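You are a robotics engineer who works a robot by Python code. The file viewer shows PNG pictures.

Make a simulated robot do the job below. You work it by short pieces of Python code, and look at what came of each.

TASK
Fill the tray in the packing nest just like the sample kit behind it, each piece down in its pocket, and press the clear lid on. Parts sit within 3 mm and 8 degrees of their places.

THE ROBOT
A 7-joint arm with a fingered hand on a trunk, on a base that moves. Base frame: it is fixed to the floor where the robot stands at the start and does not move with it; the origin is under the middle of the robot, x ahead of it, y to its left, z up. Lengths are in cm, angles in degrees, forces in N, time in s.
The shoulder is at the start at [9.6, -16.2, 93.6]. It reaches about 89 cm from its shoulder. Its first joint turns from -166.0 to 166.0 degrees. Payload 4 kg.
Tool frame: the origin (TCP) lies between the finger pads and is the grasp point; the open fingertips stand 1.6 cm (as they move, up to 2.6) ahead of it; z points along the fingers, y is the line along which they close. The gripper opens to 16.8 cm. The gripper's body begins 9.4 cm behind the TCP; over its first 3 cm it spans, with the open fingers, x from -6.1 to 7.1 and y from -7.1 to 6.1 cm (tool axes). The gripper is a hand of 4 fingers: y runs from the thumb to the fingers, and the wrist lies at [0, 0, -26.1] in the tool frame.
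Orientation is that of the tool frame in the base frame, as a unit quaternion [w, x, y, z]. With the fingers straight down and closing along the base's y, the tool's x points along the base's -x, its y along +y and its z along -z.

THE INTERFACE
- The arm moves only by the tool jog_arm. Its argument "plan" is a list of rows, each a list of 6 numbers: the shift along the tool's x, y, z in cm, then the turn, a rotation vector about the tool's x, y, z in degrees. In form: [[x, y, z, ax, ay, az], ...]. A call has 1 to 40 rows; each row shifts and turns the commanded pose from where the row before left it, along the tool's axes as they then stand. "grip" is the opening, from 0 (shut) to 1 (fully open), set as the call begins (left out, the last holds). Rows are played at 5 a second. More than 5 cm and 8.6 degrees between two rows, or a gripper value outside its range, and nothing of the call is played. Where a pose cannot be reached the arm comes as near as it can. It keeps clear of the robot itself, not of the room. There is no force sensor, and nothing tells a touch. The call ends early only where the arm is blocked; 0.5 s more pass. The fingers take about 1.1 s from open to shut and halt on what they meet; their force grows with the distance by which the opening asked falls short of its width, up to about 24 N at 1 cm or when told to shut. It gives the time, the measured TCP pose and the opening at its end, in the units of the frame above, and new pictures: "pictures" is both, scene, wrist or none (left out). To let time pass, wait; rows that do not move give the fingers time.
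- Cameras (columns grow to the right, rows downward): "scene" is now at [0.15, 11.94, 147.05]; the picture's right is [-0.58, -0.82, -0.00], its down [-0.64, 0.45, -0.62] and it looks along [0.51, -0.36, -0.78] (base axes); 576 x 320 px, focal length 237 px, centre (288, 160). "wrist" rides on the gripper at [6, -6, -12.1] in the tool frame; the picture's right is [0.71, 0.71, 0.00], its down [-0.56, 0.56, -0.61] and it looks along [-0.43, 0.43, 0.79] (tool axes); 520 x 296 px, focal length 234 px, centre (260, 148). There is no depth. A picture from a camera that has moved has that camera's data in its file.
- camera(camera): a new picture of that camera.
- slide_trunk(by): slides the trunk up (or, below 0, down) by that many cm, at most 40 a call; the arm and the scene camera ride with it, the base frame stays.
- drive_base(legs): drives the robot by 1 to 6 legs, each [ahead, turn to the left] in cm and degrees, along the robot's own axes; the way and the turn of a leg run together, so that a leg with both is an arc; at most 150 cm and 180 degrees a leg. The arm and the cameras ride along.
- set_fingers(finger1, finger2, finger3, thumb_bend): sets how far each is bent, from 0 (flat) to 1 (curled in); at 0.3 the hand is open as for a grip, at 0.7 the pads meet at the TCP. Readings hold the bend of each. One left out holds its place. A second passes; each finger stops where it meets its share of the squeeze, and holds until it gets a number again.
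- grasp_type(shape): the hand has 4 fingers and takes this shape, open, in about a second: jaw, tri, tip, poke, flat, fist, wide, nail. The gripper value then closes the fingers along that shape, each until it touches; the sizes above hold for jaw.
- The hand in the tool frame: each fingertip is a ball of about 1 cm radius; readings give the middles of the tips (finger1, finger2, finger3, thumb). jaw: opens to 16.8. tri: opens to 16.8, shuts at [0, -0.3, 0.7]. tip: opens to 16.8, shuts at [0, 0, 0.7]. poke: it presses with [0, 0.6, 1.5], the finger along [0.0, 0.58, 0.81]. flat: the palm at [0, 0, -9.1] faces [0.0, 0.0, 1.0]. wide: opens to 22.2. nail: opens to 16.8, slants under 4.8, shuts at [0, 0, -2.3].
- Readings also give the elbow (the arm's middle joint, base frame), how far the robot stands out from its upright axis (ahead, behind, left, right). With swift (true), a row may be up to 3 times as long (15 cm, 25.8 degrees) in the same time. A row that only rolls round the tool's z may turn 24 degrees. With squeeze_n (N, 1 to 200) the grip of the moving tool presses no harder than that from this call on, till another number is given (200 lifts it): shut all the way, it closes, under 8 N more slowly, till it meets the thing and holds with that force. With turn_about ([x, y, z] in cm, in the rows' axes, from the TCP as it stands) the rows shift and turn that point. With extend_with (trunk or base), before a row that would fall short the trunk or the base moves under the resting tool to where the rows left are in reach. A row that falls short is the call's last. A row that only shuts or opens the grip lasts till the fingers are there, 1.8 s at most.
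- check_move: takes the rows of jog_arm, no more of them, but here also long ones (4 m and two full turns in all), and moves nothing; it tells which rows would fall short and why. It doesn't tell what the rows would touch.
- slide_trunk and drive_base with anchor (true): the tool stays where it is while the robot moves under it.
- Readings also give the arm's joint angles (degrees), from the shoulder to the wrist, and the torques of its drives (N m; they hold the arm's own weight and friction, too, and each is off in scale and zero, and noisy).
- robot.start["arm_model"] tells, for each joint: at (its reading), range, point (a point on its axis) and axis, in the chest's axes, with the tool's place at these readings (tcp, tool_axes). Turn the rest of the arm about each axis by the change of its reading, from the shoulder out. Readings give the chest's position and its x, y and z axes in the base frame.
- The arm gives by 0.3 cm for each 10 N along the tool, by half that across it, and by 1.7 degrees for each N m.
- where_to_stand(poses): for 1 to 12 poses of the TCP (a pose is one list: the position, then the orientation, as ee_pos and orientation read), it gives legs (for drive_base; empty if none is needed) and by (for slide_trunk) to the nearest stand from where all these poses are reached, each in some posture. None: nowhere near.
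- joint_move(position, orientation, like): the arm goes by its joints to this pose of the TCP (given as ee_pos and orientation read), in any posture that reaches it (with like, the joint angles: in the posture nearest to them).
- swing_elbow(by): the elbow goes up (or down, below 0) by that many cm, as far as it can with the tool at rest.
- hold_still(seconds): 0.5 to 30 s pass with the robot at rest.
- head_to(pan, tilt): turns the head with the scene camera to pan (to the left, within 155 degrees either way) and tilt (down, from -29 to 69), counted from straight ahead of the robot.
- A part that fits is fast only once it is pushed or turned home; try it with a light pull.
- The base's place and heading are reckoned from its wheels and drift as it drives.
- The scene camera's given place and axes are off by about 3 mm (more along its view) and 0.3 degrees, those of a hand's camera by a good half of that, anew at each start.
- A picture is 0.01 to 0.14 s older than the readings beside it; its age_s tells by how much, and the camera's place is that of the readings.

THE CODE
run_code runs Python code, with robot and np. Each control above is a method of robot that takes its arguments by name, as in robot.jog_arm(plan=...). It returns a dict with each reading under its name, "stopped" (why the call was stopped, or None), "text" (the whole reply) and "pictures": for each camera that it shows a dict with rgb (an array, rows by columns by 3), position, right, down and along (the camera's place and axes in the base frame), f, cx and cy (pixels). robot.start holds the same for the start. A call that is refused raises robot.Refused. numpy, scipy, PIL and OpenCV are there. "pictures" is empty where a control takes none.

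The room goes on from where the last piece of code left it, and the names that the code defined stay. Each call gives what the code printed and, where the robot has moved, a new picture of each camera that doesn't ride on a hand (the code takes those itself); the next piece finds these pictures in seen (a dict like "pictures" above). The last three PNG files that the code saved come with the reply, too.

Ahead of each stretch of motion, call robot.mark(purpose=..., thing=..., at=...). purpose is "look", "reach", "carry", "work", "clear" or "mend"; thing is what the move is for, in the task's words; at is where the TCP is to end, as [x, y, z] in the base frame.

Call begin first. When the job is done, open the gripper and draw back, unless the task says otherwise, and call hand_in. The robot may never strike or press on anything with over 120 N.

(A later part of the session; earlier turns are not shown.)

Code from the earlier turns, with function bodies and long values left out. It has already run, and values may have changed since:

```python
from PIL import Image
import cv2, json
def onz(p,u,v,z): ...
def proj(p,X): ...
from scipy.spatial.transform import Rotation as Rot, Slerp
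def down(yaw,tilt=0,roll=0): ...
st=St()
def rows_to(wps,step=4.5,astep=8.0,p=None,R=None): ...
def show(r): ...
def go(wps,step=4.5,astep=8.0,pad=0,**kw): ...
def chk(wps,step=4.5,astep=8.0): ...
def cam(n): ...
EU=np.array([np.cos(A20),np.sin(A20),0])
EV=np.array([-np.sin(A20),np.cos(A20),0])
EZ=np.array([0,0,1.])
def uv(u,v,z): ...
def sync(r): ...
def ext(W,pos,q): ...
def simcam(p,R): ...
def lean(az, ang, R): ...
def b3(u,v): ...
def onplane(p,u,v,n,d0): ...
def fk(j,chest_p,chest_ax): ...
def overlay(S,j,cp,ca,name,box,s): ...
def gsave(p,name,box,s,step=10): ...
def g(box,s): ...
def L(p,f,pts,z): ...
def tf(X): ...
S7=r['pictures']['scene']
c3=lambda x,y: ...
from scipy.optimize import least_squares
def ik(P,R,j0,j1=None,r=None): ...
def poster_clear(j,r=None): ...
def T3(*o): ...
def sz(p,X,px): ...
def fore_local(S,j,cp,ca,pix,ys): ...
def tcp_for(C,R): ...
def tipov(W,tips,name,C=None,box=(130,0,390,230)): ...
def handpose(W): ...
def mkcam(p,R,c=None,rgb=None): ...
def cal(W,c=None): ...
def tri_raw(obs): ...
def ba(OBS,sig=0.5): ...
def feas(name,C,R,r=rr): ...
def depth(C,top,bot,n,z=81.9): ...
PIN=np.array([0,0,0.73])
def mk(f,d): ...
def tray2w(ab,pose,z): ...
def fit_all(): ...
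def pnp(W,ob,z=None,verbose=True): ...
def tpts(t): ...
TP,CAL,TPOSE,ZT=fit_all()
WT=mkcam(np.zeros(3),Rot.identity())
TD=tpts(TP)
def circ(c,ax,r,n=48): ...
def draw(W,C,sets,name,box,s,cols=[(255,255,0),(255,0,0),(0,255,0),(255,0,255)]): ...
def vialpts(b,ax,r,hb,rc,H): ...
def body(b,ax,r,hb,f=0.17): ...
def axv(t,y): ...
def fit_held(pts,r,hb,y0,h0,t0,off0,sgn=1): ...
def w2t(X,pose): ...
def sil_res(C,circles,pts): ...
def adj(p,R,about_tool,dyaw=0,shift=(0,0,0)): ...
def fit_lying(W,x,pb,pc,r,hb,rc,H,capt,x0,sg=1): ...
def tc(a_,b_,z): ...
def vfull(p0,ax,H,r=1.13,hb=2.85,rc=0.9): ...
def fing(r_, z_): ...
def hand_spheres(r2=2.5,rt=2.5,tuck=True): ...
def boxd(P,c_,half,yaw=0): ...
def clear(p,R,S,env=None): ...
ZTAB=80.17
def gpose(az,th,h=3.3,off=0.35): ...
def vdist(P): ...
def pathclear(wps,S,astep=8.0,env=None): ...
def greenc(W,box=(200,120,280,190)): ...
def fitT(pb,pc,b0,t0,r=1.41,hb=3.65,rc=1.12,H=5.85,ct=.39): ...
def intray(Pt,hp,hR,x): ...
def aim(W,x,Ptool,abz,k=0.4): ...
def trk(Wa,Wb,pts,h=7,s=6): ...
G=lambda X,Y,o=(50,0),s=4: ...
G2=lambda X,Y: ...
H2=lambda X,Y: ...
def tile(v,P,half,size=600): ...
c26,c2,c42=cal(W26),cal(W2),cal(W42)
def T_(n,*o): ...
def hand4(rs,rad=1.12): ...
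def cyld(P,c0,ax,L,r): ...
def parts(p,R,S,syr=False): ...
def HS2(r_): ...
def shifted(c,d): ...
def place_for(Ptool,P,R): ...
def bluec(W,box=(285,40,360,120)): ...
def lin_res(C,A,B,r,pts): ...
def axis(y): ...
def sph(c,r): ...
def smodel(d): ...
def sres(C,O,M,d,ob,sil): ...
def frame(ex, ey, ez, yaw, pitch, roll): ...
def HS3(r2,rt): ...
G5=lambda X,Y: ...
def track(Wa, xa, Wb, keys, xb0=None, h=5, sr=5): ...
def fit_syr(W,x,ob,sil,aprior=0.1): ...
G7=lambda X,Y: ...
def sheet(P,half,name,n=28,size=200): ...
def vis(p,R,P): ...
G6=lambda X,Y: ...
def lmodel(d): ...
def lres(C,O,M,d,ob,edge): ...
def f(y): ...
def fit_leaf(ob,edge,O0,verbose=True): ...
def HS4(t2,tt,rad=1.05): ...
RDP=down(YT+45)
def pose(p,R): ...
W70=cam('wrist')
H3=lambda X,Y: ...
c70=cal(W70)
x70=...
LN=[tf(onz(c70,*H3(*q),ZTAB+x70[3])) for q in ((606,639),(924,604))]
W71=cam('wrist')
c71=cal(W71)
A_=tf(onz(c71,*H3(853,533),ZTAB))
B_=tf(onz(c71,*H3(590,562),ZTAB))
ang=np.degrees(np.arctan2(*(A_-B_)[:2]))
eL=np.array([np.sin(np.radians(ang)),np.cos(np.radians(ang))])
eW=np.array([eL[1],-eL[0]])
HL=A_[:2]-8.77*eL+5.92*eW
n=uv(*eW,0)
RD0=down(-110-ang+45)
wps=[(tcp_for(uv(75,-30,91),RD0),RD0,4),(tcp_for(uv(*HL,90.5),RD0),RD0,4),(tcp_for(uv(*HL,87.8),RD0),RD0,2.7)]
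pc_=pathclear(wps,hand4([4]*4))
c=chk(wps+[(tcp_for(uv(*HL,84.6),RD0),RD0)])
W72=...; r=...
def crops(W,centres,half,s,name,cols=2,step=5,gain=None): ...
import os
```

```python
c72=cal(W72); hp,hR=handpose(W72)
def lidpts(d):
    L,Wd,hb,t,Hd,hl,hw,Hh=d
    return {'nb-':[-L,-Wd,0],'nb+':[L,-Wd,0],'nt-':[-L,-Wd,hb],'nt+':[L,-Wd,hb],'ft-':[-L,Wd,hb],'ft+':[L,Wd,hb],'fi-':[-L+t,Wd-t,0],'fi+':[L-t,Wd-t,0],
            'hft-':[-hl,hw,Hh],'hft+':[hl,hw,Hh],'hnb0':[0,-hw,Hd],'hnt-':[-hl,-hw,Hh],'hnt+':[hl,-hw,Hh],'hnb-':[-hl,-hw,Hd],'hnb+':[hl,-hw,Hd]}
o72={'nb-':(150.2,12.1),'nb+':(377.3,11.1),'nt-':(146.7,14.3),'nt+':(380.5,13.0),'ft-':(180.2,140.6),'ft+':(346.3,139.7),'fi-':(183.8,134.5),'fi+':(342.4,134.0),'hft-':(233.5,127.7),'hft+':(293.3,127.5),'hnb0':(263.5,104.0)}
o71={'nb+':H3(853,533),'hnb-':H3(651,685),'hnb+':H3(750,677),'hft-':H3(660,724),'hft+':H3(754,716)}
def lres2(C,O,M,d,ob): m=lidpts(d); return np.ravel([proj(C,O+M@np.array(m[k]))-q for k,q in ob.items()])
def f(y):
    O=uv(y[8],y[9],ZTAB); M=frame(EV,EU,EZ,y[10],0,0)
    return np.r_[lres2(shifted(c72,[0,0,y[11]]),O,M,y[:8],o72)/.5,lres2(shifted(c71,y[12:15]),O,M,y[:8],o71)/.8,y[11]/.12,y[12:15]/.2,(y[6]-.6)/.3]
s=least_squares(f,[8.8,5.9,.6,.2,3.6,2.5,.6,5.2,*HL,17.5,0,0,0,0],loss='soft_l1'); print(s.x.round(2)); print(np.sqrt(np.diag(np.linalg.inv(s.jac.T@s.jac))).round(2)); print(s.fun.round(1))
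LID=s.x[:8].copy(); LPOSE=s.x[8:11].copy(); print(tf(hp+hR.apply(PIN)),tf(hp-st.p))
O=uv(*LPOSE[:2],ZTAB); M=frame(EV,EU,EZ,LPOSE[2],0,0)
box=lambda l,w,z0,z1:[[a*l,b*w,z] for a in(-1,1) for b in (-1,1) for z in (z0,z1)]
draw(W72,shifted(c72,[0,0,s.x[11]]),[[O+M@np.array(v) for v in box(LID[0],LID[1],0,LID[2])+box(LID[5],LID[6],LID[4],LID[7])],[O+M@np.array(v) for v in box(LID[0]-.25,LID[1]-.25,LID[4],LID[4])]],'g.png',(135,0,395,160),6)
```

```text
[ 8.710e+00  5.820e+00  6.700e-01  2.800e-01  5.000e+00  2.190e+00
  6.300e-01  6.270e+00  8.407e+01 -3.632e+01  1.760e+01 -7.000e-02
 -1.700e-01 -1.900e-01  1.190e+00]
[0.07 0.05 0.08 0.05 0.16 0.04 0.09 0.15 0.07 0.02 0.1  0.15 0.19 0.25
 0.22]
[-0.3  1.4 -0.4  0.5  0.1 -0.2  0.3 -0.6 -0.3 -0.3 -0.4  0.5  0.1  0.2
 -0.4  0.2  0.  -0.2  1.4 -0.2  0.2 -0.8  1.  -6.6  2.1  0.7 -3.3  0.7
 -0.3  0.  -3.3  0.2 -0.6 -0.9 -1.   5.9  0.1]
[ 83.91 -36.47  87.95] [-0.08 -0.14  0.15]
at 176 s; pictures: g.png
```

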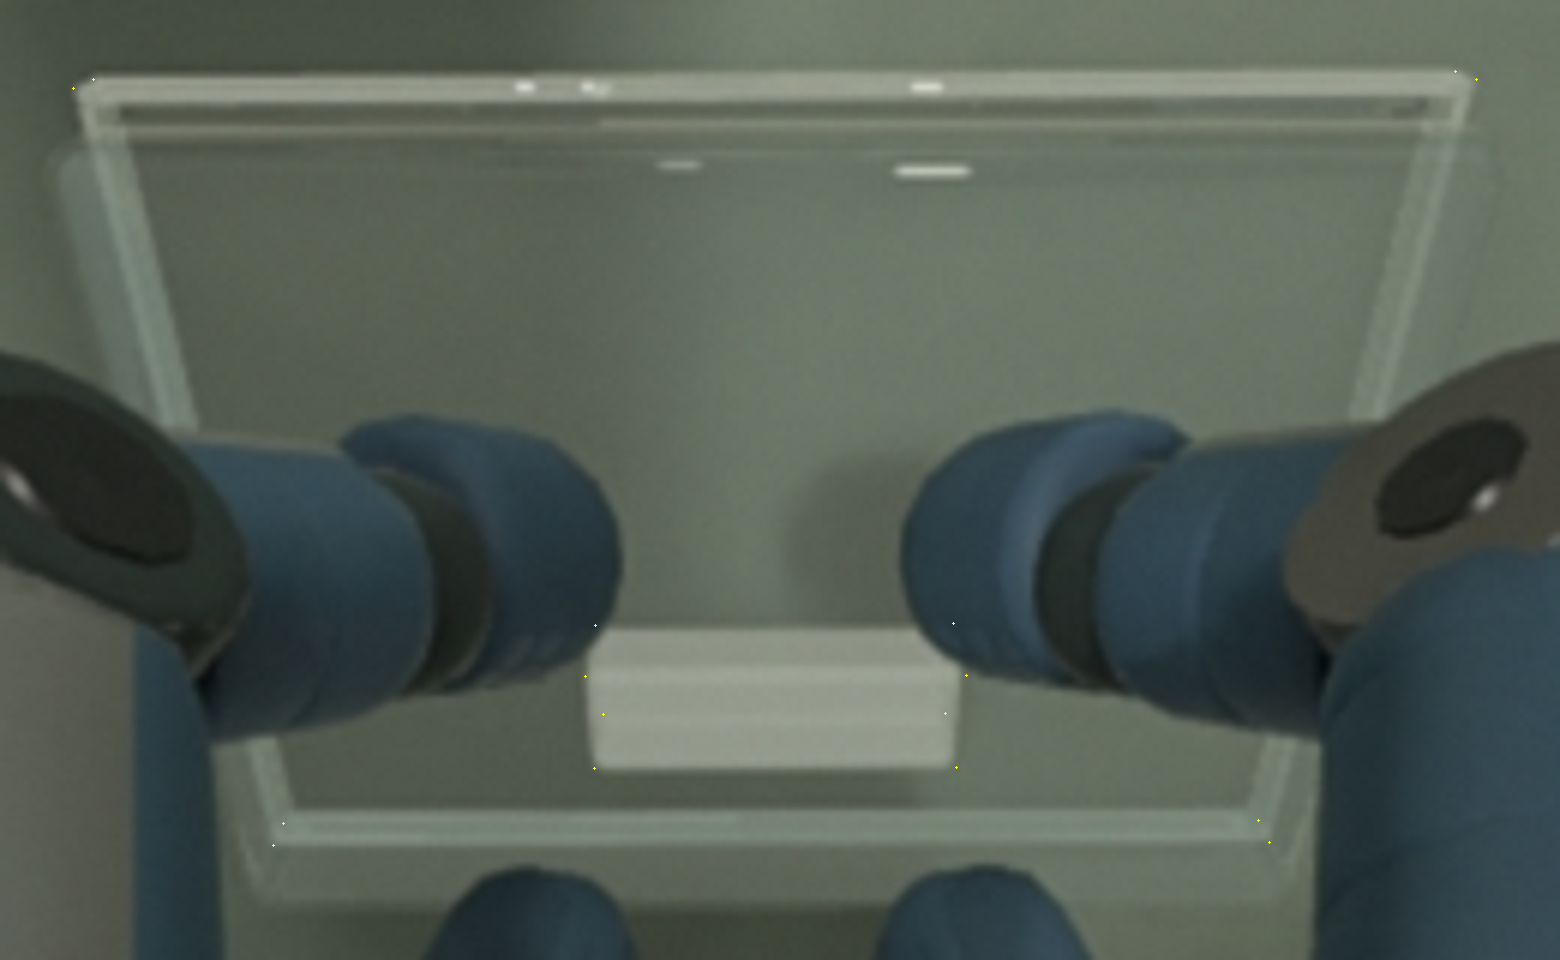

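```python
def lidpts(d):
    L,Wd,hb,t,Hd,hl,hw,Hh,ho=d
    return {'nb-':[-L,-Wd,0],'nb+':[L,-Wd,0],'nt-':[-L,-Wd,hb],'nt+':[L,-Wd,hb],'ft-':[-L,Wd,hb],'ft+':[L,Wd,hb],'fi-':[-L+t,Wd-t,0],'fi+':[L-t,Wd-t,0],
            'hft-':[-hl,ho+hw,Hh],'hft+':[hl,ho+hw,Hh],'hnb0':[0,ho-hw,Hd],'hnt0':[0,ho-hw,Hh],'hfb0':[0,ho+hw,Hd],'hnt-':[-hl,ho-hw,Hh],'hnt+':[hl,ho-hw,Hh],'hnb-':[-hl,ho-hw,Hd],'hnb+':[hl,ho-hw,Hd]}
o72b=dict(o72); o72b['hnt0']=(263.5,110.6)
o2={'nb-':H3(746,526),'nb+':H3(1011,485),'ft-':H3(783,640),'hft-':H3(860,637),'hft+':H3(933,628),'hnb-':H3(856,608),'hnb+':H3(930,599)}
def f(y):
    O=uv(y[9],y[10],ZTAB); M=frame(EV,EU,EZ,y[11],0,0)
    return np.r_[lres2(shifted(c72,[0,0,y[12]]),O,M,y[:9],o72b)/.5,lres2(shifted(c71,y[13:16]),O,M,y[:9],o71)/.8,lres2(shifted(c2,y[16:19]),O,M,y[:9],o2)/.8,y[12]/.12,y[13:16]/.2,y[16:19]/[.5,.5,.2],(y[6]-.6)/.3]
s=least_squares(f,[8.8,5.9,.6,.2,3.0,2.5,.6,4.5,1.1,*HL,17.5,0,0,0,0,0,0,0],loss='soft_l1'); print(s.x.round(2)); print(np.sqrt(np.diag(np.linalg.inv(s.jac.T@s.jac))).round(2)); print(s.fun.round(1))
LID=s.x[:9].copy(); LPOSE=s.x[9:12].copy(); dz72=s.x[12]
O=uv(*LPOSE[:2],ZTAB); M=frame(EV,EU,EZ,LPOSE[2],0,0)
draw(W72,shifted(c72,[0,0,dz72]),[[O+M@np.array(v) for v in box(LID[0],LID[1],0,LID[2])]+[O+M@(np.array(v)+[0,LID[8],0]) for v in box(LID[5],LID[6],LID[4],LID[7])],[O+M@np.array(v) for v in box(LID[0]-.25,LID[1]-.25,LID[4],LID[4])]],'g.png',(135,0,395,160),6)
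q=proj(S7,uv(56,7.2,83)); gsave(S7,'g2.png',(int(q[0])-28,int(q[1])-30,int(q[0])+28,int(q[1])+30),16,5)
```

```text
[ 8.740e+00  5.840e+00  7.000e-01  2.600e-01  3.090e+00  2.490e+00
  8.000e-01  4.240e+00  1.200e+00  8.409e+01 -3.632e+01  1.761e+01
  2.000e-02  1.000e-02 -6.000e-02  0.000e+00  4.300e-01  3.000e-01
  2.000e-02]
[0.05 0.04 0.08 0.05 0.18 0.04 0.03 0.18 0.12 0.05 0.02 0.1  0.1  0.11
 0.13 0.14 0.16 0.14 0.17]
[ 0.1  1.1 -0.4  0.2  0.1 -0.4  0.6 -0.8 -0.3 -0.5 -0.2  0.4 -0.   0.
 -0.1  0.  -0.   0.1  0.3  0.1 -0.2 -0.3  0.1  0.1  0.2  0.4  1.2  0.4
 -0.6  0.  -0.4 -0.3 -0.2 -0.4  0.   0.2 -0.1 -0.1 -0.   0.   0.3  0.1
  0.6 -0.3 -0.1  0.4 -0.3 -0.2  0.2  0.  -0.3  0.   0.9  0.6  0.1  0.7]
at 176 s; pictures: g.png, g2.png
```

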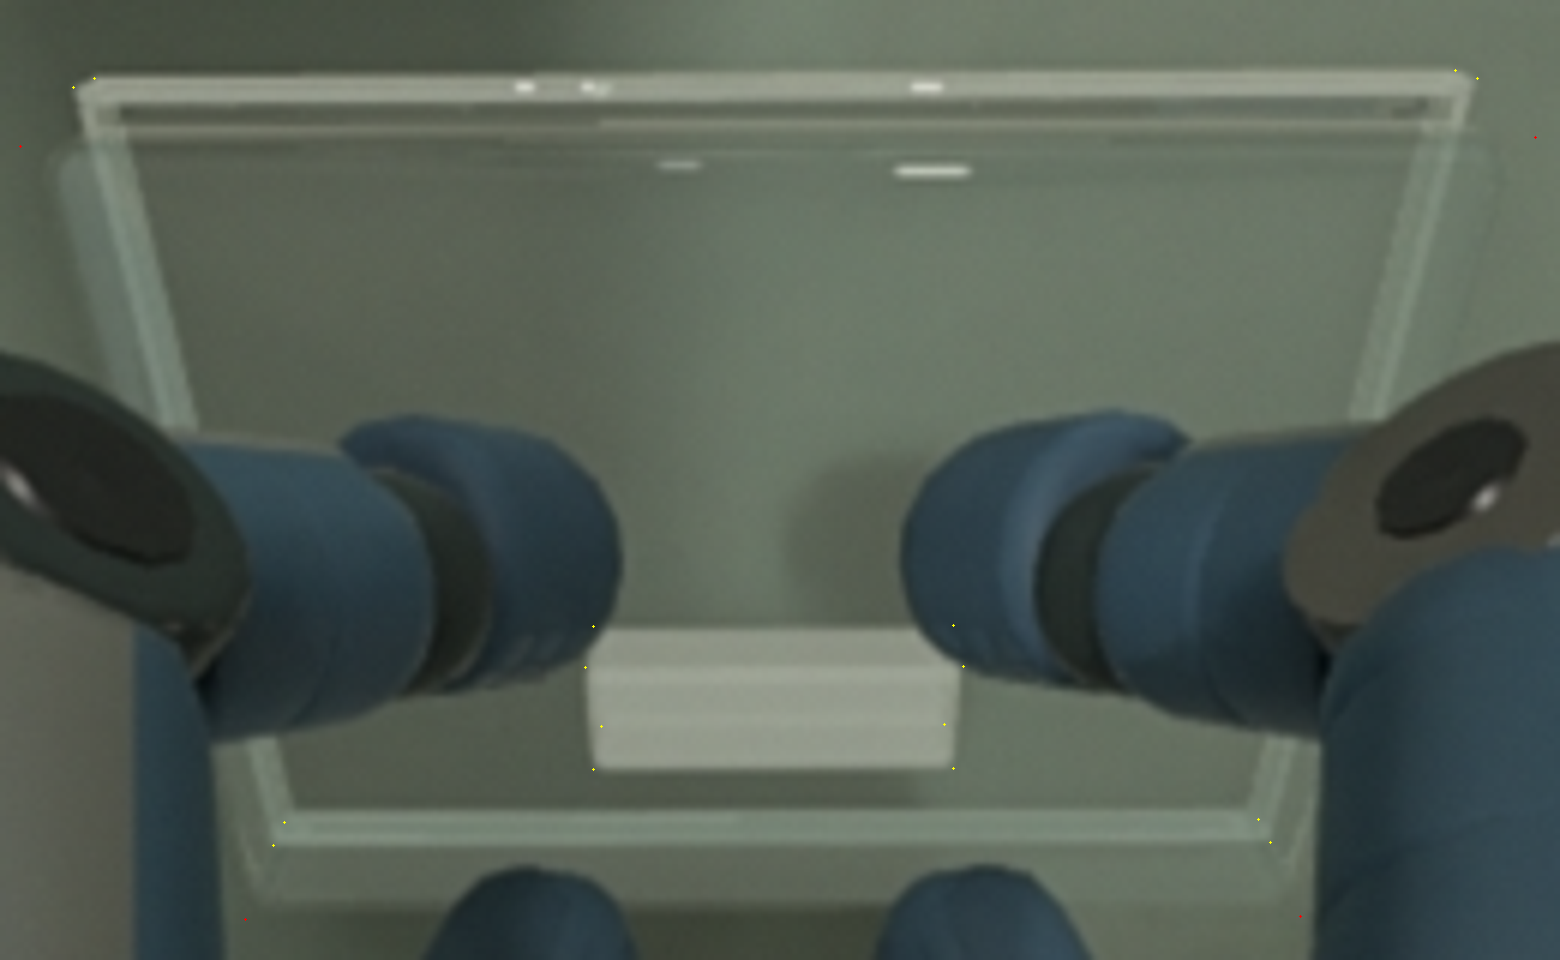

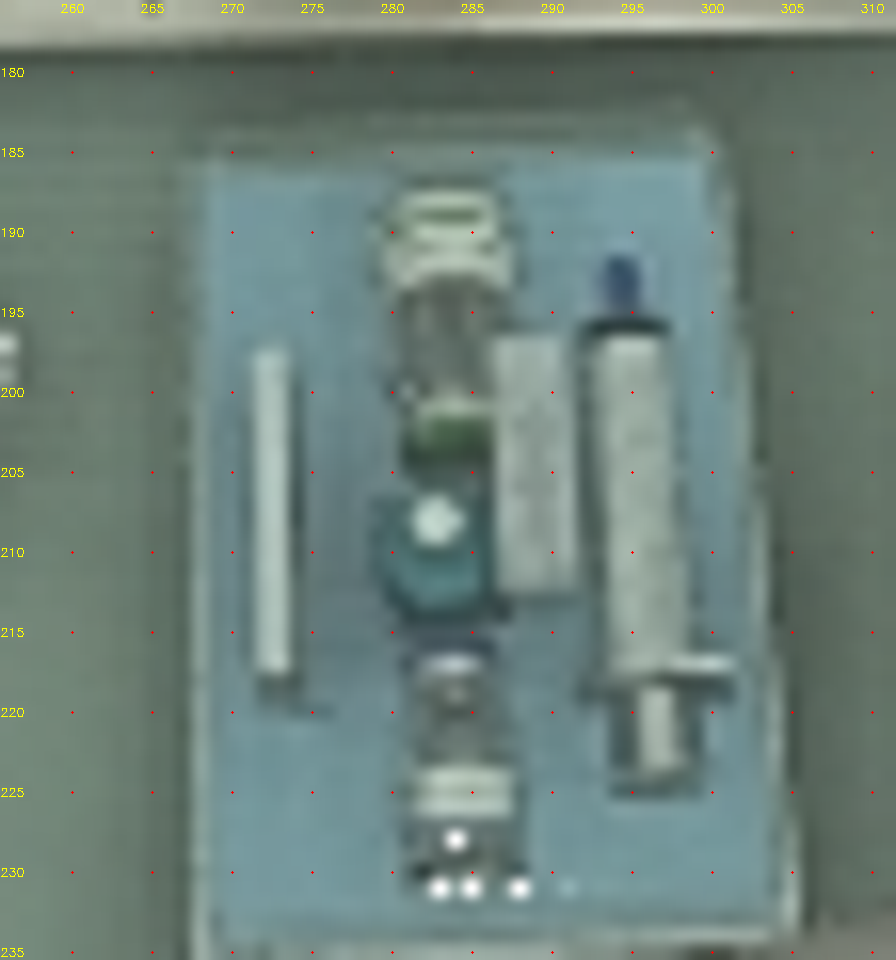

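```python
HC=O+M@np.array([0,LID[8],0]); RD0=down(-110-LPOSE[2]+45)
pH=HC*[1,1,0]+[0,0,85.25]+0.5*(st.p-hp)*[1,1,0]
r=go([(pH+[0,0,1.4],RD0,2.2),(pH,RD0,0.8)],pad=1); W73=cam('wrist'); c73=cal(W73); hp,hR=handpose(W73); print(tf(hp),tf(HC),tf(hp-st.p))
draw(W73,c73,[[O+M@np.array(v) for v in box(LID[0],LID[1],0,LID[2])]+[O+M@(np.array(v)+[0,LID[8],0]) for v in box(LID[5],LID[6],LID[4],LID[7])]],'g.png',(110,0,410,170),5)
crops(W73,[(132,18),(390,18),(170,148),(352,148),(235,122),(287,122)],18,13,'g2.png',2,gain=True); os.remove('tmp.png')
```

```text
t 177.7 pos [67.61, -63.56, 85.22] dpos [ 0.01  0.01 -0.03] drot [-0.   0.3  0.2] gap 5.06 stopped None
  joints [55.1, -24.7, 67.8, 40.0, 0.6, 72.4, -47.1] tq [-0.53, 0.39, -23.88, -6.37, -0.05, -0.03, 0.01] tips [[3.41, -0.01, 0.68], [0.02, 3.43, 0.68], [-3.51, 0.01, 0.74], [-0.03, -3.46, 0.64]] bend [0.58, 0.58, 0.58, 0.58]
[ 85.33 -36.65  85.26] [ 85.23 -36.68  80.17] [ 0.07 -0.04  0.01]
at 178 s; pictures: scene, g.png, g2.png
```

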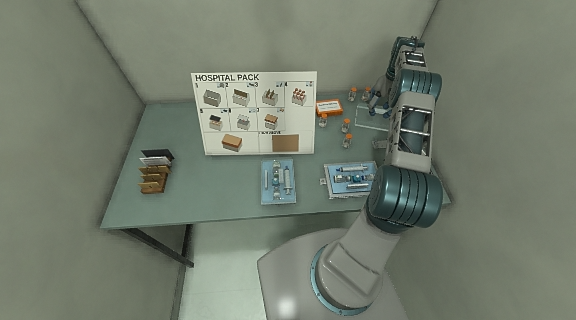

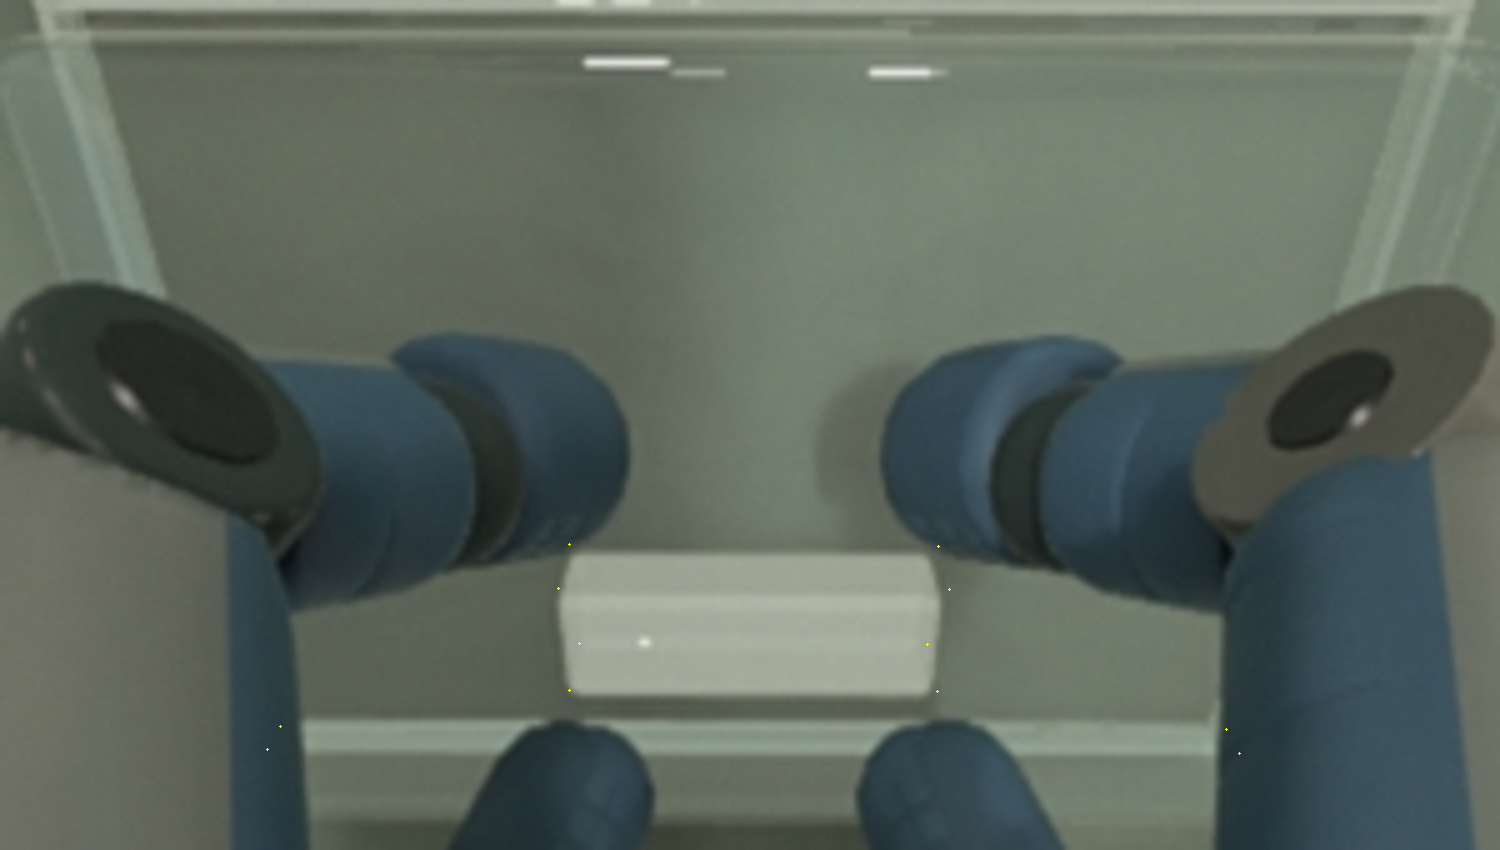

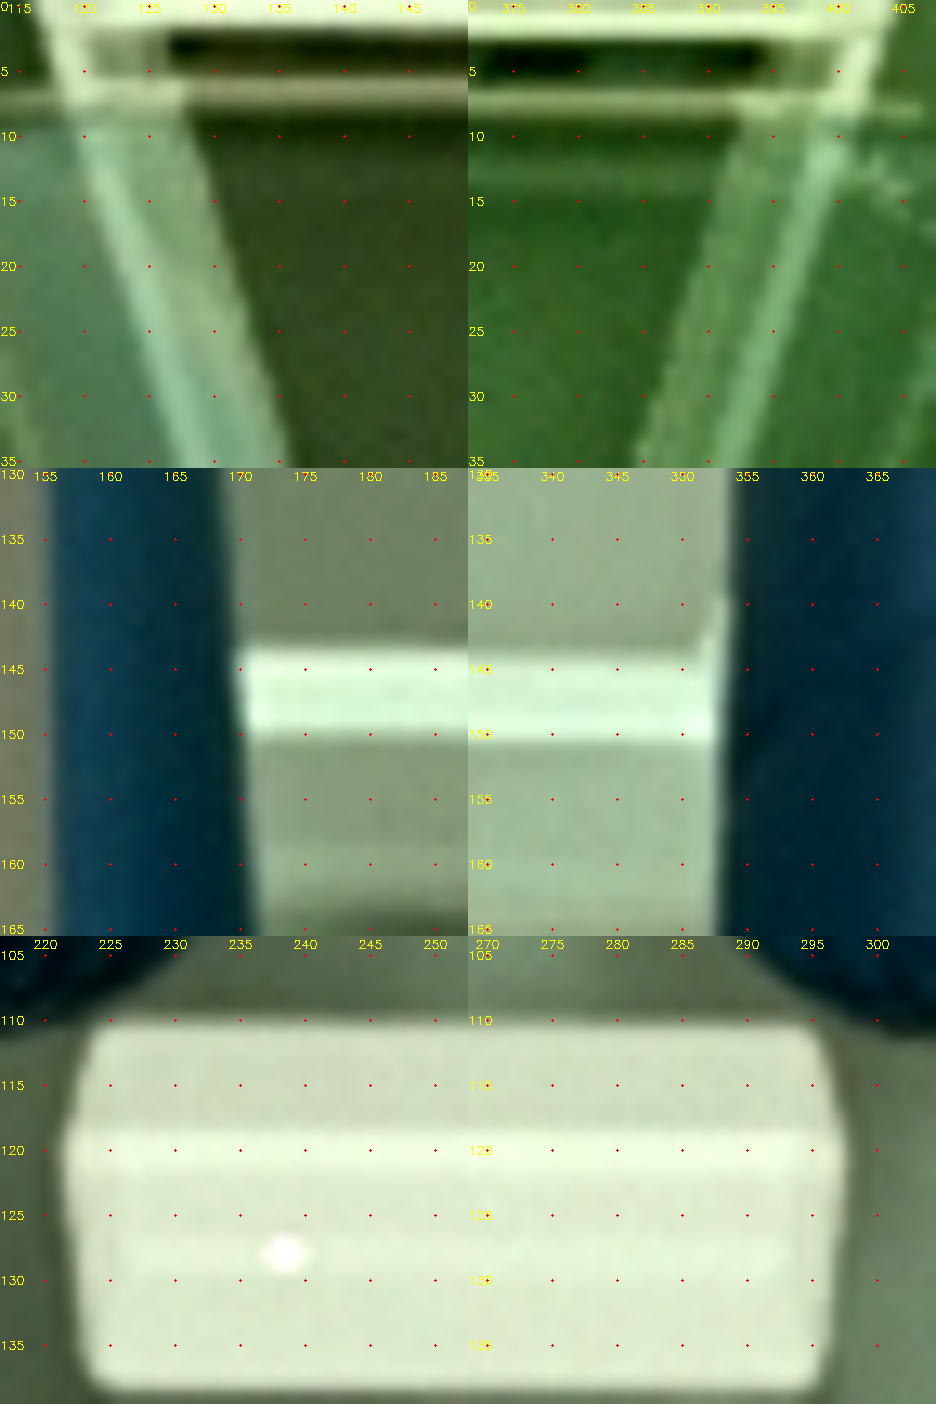

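```python
r=go([(st.p+[0,0,-0.5],RD0)],pad=1,grip=0.25)
W74=cam('wrist'); Image.fromarray(W74['rgb']).crop((110,0,410,170)).resize((1500,850),Image.BICUBIC).save('g.png')
```

```text
t 178.5 pos [67.68, -63.62, 84.74] dpos [ 0.08 -0.05 -0.01] drot [-0.   0.3  0.2] gap 4.17 stopped None
  joints [54.5, -23.8, 68.9, 39.1, 0.6, 72.2, -47.4] tq [-0.57, 0.07, -23.91, -6.45, -0.1, -0.02, 0.05] tips [[2.35, -0.03, 0.4], [0.04, 2.29, 0.4], [-2.34, -0.02, 0.35], [-0.03, -2.62, 0.41]] bend [0.64, 0.64, 0.64, 0.6]
at 179 s; pictures: scene, g.png
```

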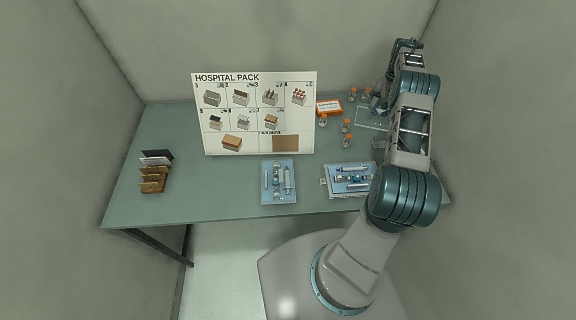

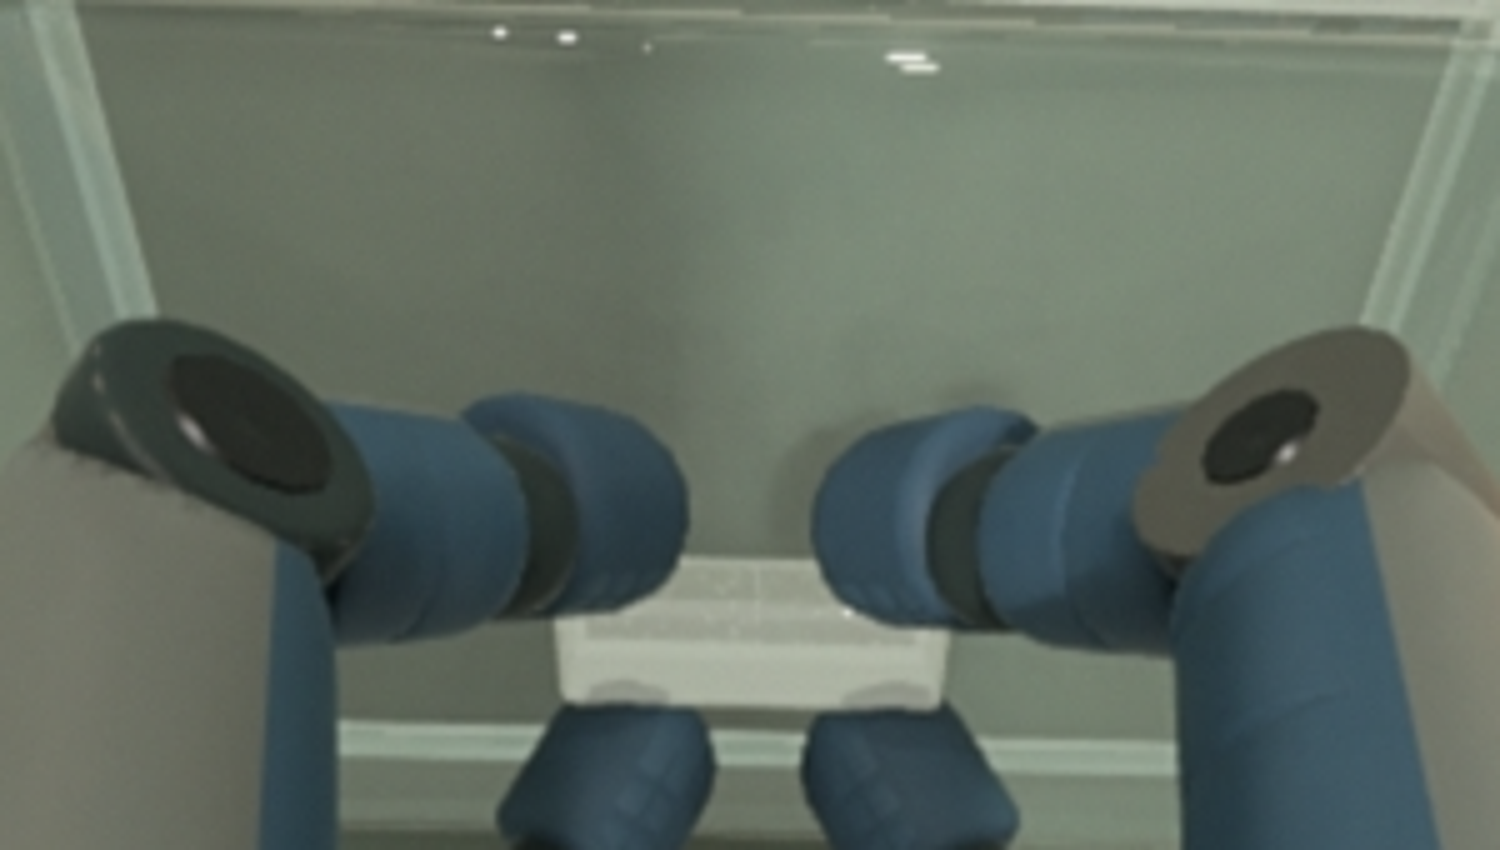

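```python
r=go([(st.p+[0,0,-0.25],RD0)],pad=1)
W75=cam('wrist'); Image.fromarray(W75['rgb']).crop((110,0,410,170)).resize((1500,850),Image.BICUBIC).save('g.png')
```

```text
t 179.1 pos [67.77, -63.71, 84.84] dpos [ 0.17 -0.14  0.34] drot [-0.1  0.2  0.2] gap 4.13 stopped None
  joints [54.4, -23.8, 68.8, 39.1, 0.8, 72.2, -47.5] tq [-1.31, 0.01, -17.65, -4.3, -0.13, -0.02, -0.01] tips [[2.96, -0.04, 0.77], [0.04, 3.07, 0.69], [-3.1, -0.02, 0.68], [0.01, -3.13, 0.75]] bend [0.6, 0.6, 0.6, 0.6]
at 179 s; pictures: scene, g.png
```

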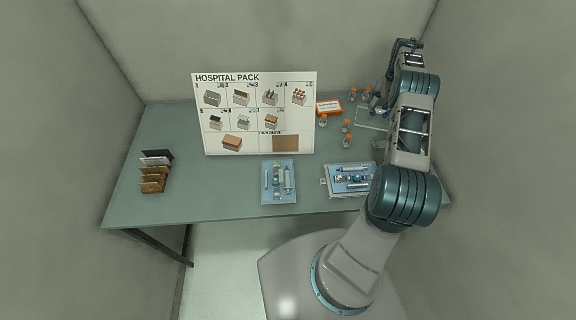

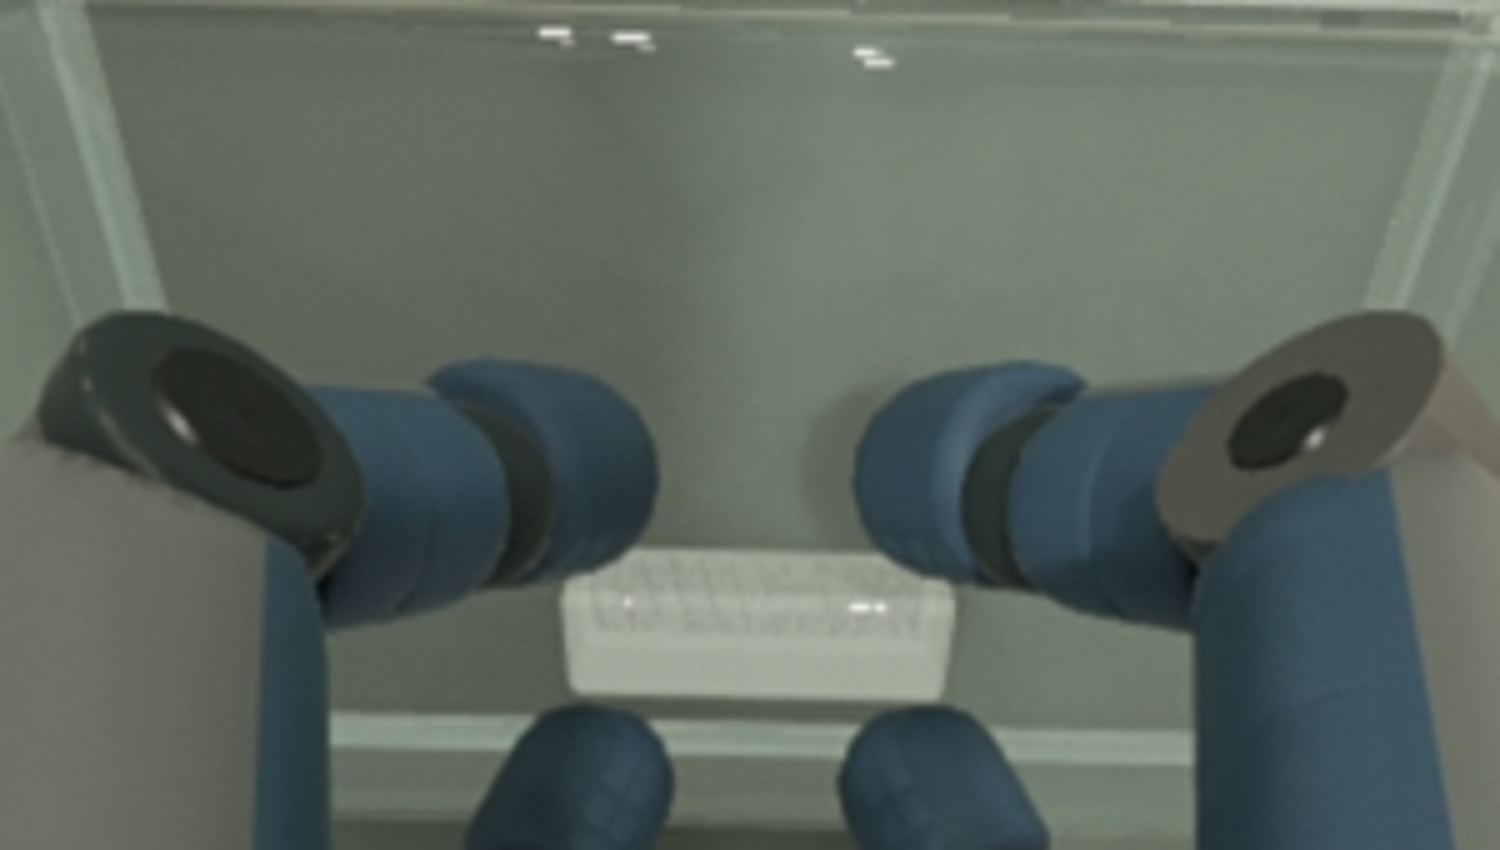

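```python
r=robot.jog_arm(plan=[[0]*6],grip=0,squeeze_n=20); show(r)
W76=cam('wrist'); Image.fromarray(W76['rgb']).crop((110,0,410,170)).resize((1500,850),Image.BICUBIC).save('g.png')
```

```text
t 179.8 pos [67.74, -63.73, 84.85] dpos [ 0.14 -0.16  0.35] drot [-0.2  0.3 -0. ] gap 2.85 stopped None
  joints [54.3, -23.8, 68.9, 39.0, 1.2, 72.3, -47.8] tq [-0.48, -0.41, -17.58, -3.8, -0.25, -0.09, 0.0] tips [[2.35, 0.01, 0.69], [-0.01, 2.5, 0.74], [-2.5, -0.04, 0.7], [-0.08, -2.31, 0.69]] bend [0.63, 0.63, 0.63, 0.63]
at 180 s; pictures: scene, g.png
```

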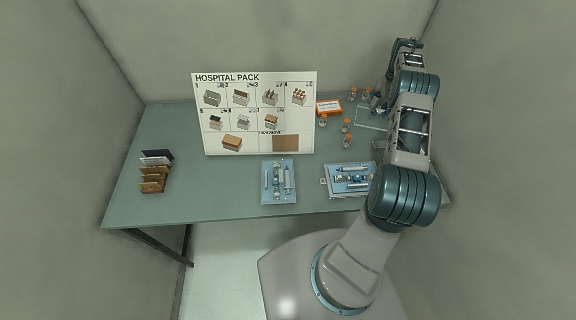

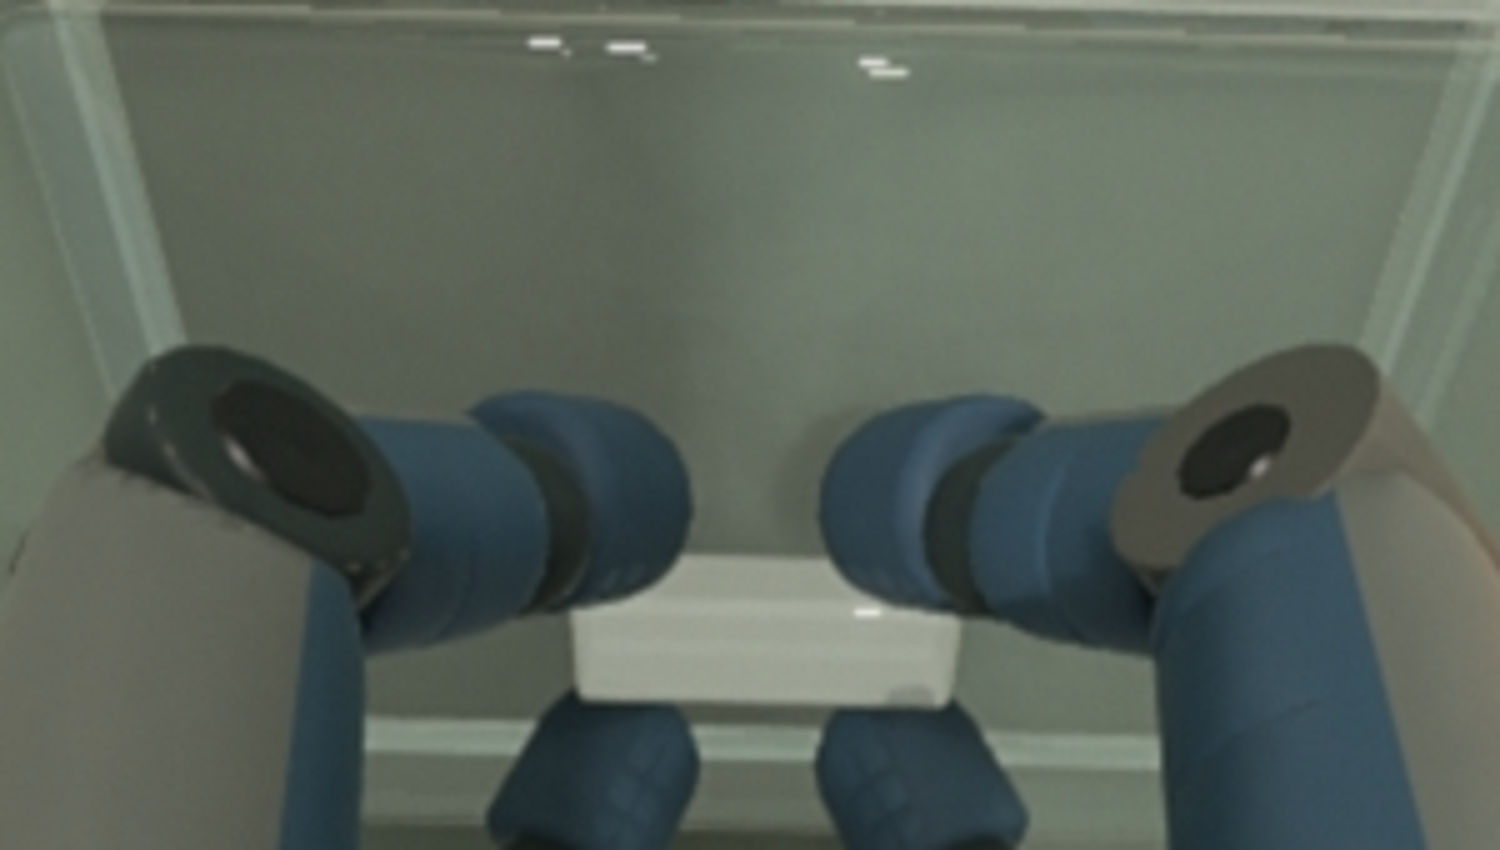

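```python
pPl=tcp_for(tc(1.2,0,3.4),RDP)
robot.mark(purpose='carry',thing='clear lid',at=[float(x_) for x_ in pPl])
r=go([(st.p,RD0),(st.p,RD0),(st.p+[0,0,0.9],RD0,0.45),(st.p+[0,0,2.2],RD0,0.7)])
W77=cam('wrist'); Image.fromarray(W77['rgb']).crop((90,0,430,190)).resize((1530,855),Image.BICUBIC).save('g.png')
```

```text
t 181.5 pos [67.8, -63.55, 86.67] dpos [ 0.2   0.02 -0.03] drot [-0.   0.3  0.1] gap 2.46 stopped None
  joints [54.1, -23.4, 66.8, 39.3, 0.6, 74.1, -47.4] tq [-0.45, 0.61, -23.82, -6.78, 0.06, 0.08, -0.06] tips [[1.98, 0.01, 0.68], [0.01, 2.11, 0.67], [-1.88, 0.0, 0.58], [-0.03, -2.17, 0.71]] bend [0.65, 0.65, 0.65, 0.64]
at 181 s; pictures: scene, g.png
```

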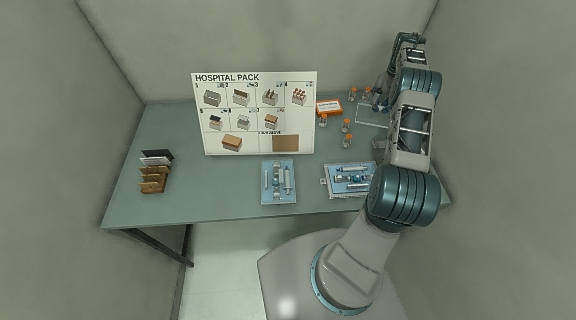

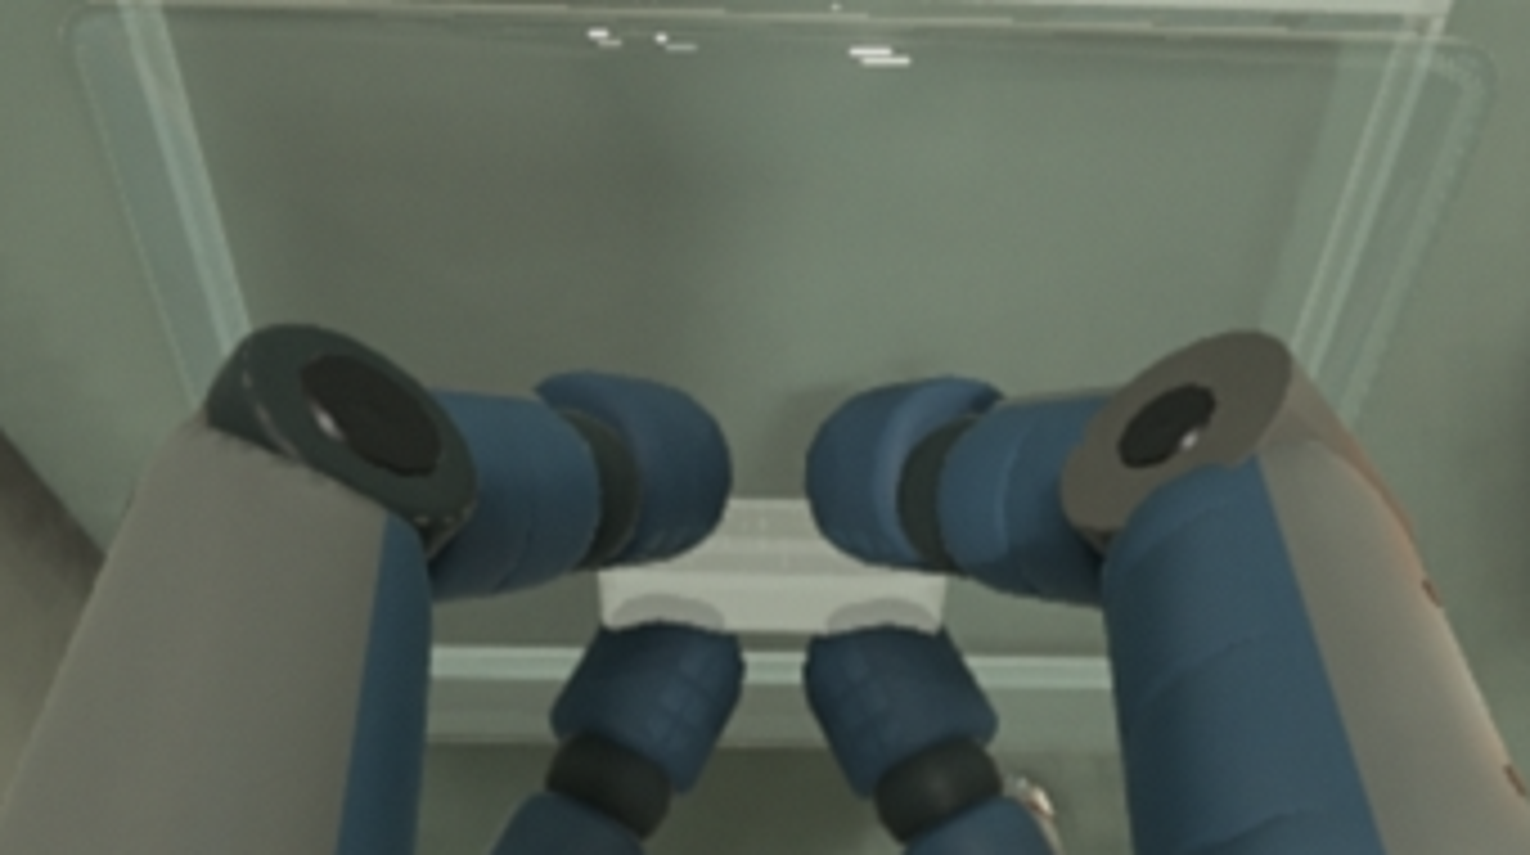

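```python
from scipy.ndimage import map_coordinates, gaussian_filter
def lid_edges(d):
    L,Wd,hb,t,Hd,hl,hw,Hh,ho=d
    # (A,B,outward direction in which the picture turns dark)
    return [([-7,Wd-t,0],[7,Wd-t,0],[0,-1,0]),([-7,Wd,hb],[7,Wd,hb],[0,1,0]),([-L+t,-4.6,0],[-L+t,0,0],[1,0,0]),([L-t,-4.6,0],[L-t,0,0],[-1,0,0]),([-L,-4.6,hb],[-L,0,hb],[-1,0,0]),([L,-4.6,hb],[L,0,hb],[1,0,0]),([-7,-Wd+t,hb],[7,-Wd+t,hb],[0,1,0]),([-.4,ho-hw,Hd],[.4,ho-hw,Hd],[0,-1,0]),([-.4,ho+hw,Hh],[.4,ho+hw,Hh],[0,1,0])]
m4=np.zeros((296,520),np.uint8)
for poly in ([(60,296),(85,190),(130,85),(150,55),(200,66),(238,66),(256,105),(240,128),(190,138),(186,296)],[(460,296),(440,190),(390,85),(372,55),(320,66),(283,66),(266,105),(280,128),(332,138),(336,296)],[(208,138),(258,138),(258,200),(190,200)],[(266,138),(316,138),(330,200),(266,200)]): cv2.fillPoly(m4,[np.array(poly,np.int32)],1)
def find_edges(W,C,O,M,edges,sr=2.5,n=24,thr=2.5,msk=m4):
    Gr=gaussian_filter(W['rgb'].astype(float).mean(2),0.5); out=[]
    for i,(A,B,D) in enumerate(edges):
        A,B,D=map(np.array,(A,B,D))
        for t in np.linspace(0,1,n if np.linalg.norm(A-B)>2 else 6):
            P=A+t*(B-A); q=proj(C,O+M@P); e=proj(C,O+M@(P+.01*(B-A)))-q; e/=np.linalg.norm(e); nn=np.array([-e[1],e[0]]); 
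            if (proj(C,O+M@(P+.05*D))-q)@nn<0: nn=-nn
            if not(1<q[0]<518 and 1.2<q[1]<294) or msk[int(q[1]),int(q[0])]: continue
            ss=np.arange(-sr,sr+.01,.1); pr=np.mean([map_coordinates(Gr,[(q[1]+ss*nn[1]+k*e[1]),(q[0]+ss*nn[0]+k*e[0])],order=3,mode='nearest') for k in(-1.5,0,1.5)],0); gr=-np.gradient(pr,ss); j=gr.argmax()
            if gr[j]>thr and 0<j<len(ss)-1: out.append((i,q+ss[j]*nn))
    return out
def eres(C,O,M,edges,found,off=None):
    o=[]
    for i,q in found:
        A,B,D=map(np.array,edges[i]); a,b=proj(C,O+M@A),proj(C,O+M@B); nn=np.array([a[1]-b[1],b[0]-a[0]]); nn/=np.linalg.norm(nn)
        if (proj(C,O+M@(A+.05*D))-a)@nn<0: nn=-nn
        o.append((q-a)@nn-(0 if off is None else off[i]))
    return np.array(o)
E0=np.array([[1,1,0],[-1,1,0],[0,0,-2**.5]]).T/2**.5   # lid axes in the tool frame
def lidgeo(y): return y[:3],E0@Rot.from_euler('ZYX',[y[3],-y[4],-y[5]],degrees=True).as_matrix()
def fit_lid(W,y0,off=None,fix=None,verbose=True):
    ed=lid_edges(LID); y=np.array(y0,float)
    for sr in (3.5,2,1.5):
        fd=find_edges(W,WT,*lidgeo(y),ed,sr)
        s=least_squares(lambda y:np.r_[eres(WT,*lidgeo(y),ed,fd,off)/.3,[] if fix is None else (y[4:]-fix)/.02],y,loss='soft_l1'); y=s.x
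    res=eres(WT,*lidgeo(y),ed,fd,off); ids=np.array([i for i,q in fd]); med=[float(np.median(res[ids==i])) if (ids==i).any() else 0 for i in range(len(ed))]
    if verbose: print(y.round(2),np.sqrt(np.diag(np.linalg.inv(s.jac.T@s.jac))).round(2),np.round(med,1),np.bincount(ids))
    return y,med,fd
def level(W):
    hp,hR=handpose(W); z=E0.T@hR.inv().apply(EZ); return np.degrees([-z[0],z[1]])
y0=[*(E0@[0,-1.2,-4.7]),0,0,0]
for W_ in (W73,W75,W76): print('level',level(W_).round(2)); y_,md,fd=fit_lid(W_,y0 if W_ is not W73 else [*(E0@[0,-1.2,-5.1]),0,0,0]) if W_ is W73 else fit_lid(W_,[*(E0@[0,-1.2,-4.7]),-1.2,0,0])
y77,md,fd=fit_lid(W77,y_); print(E0.T@y77[:3])
im=np.array(Image.fromarray(W77['rgb']).crop((90,0,430,190)).resize((1700,950),Image.BICUBIC))
for i,q in fd: cv2.circle(im,(int((q[0]-90+.5)*5),int((q[1]+.5)*5)),2,(255,0,0),-1)
Image.fromarray(im).save('g.png')
```

```text
level [ 0.11 -0.13]
[ 0.77 -0.88  5.19  0.23 -0.17 -0.84] [0.01 0.01 0.01 0.06 0.21 0.11] [-0.1 -0.1 -0.2 -0.2 -0.4 -0.4 -0.1  0.   0.8] [ 5  5 14 14 13 13 24  0  6]
level [ 0.25 -0.08]
[ 0.87 -0.82  4.9   1.62 -0.03  1.21] [0.01 0.01 0.01 0.09 0.23 0.11] [-0.1 -0.1 -0.4 -0.4 -0.3 -0.4 -0.   0.   0. ] [ 5  5 15 12 15 12 18]
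level [ 0.3  -0.19]
[ 0.81 -0.99  4.58 -0.2   2.42  2.28] [0.02 0.02 0.01 0.1  0.32 0.15] [-0.3 -0.3 -0.2 -0.4  0.  -0.3  0.   0.   0. ] [ 5  5 15 16  0 17 14]
[ 0.95 -0.95  4.78  0.71  0.57 -0.11] [0.01 0.01 0.01 0.13 0.26 0.12] [-0.1 -0.1 -0.4 -0.4 -0.3 -0.3 -0.2 -0.3  0. ] [ 5  4 16 16 18 18  7  5  3]
[-9.86596708e-04 -1.34040509e+00 -4.78047385e+00]
at 181 s; pictures: g.png
```

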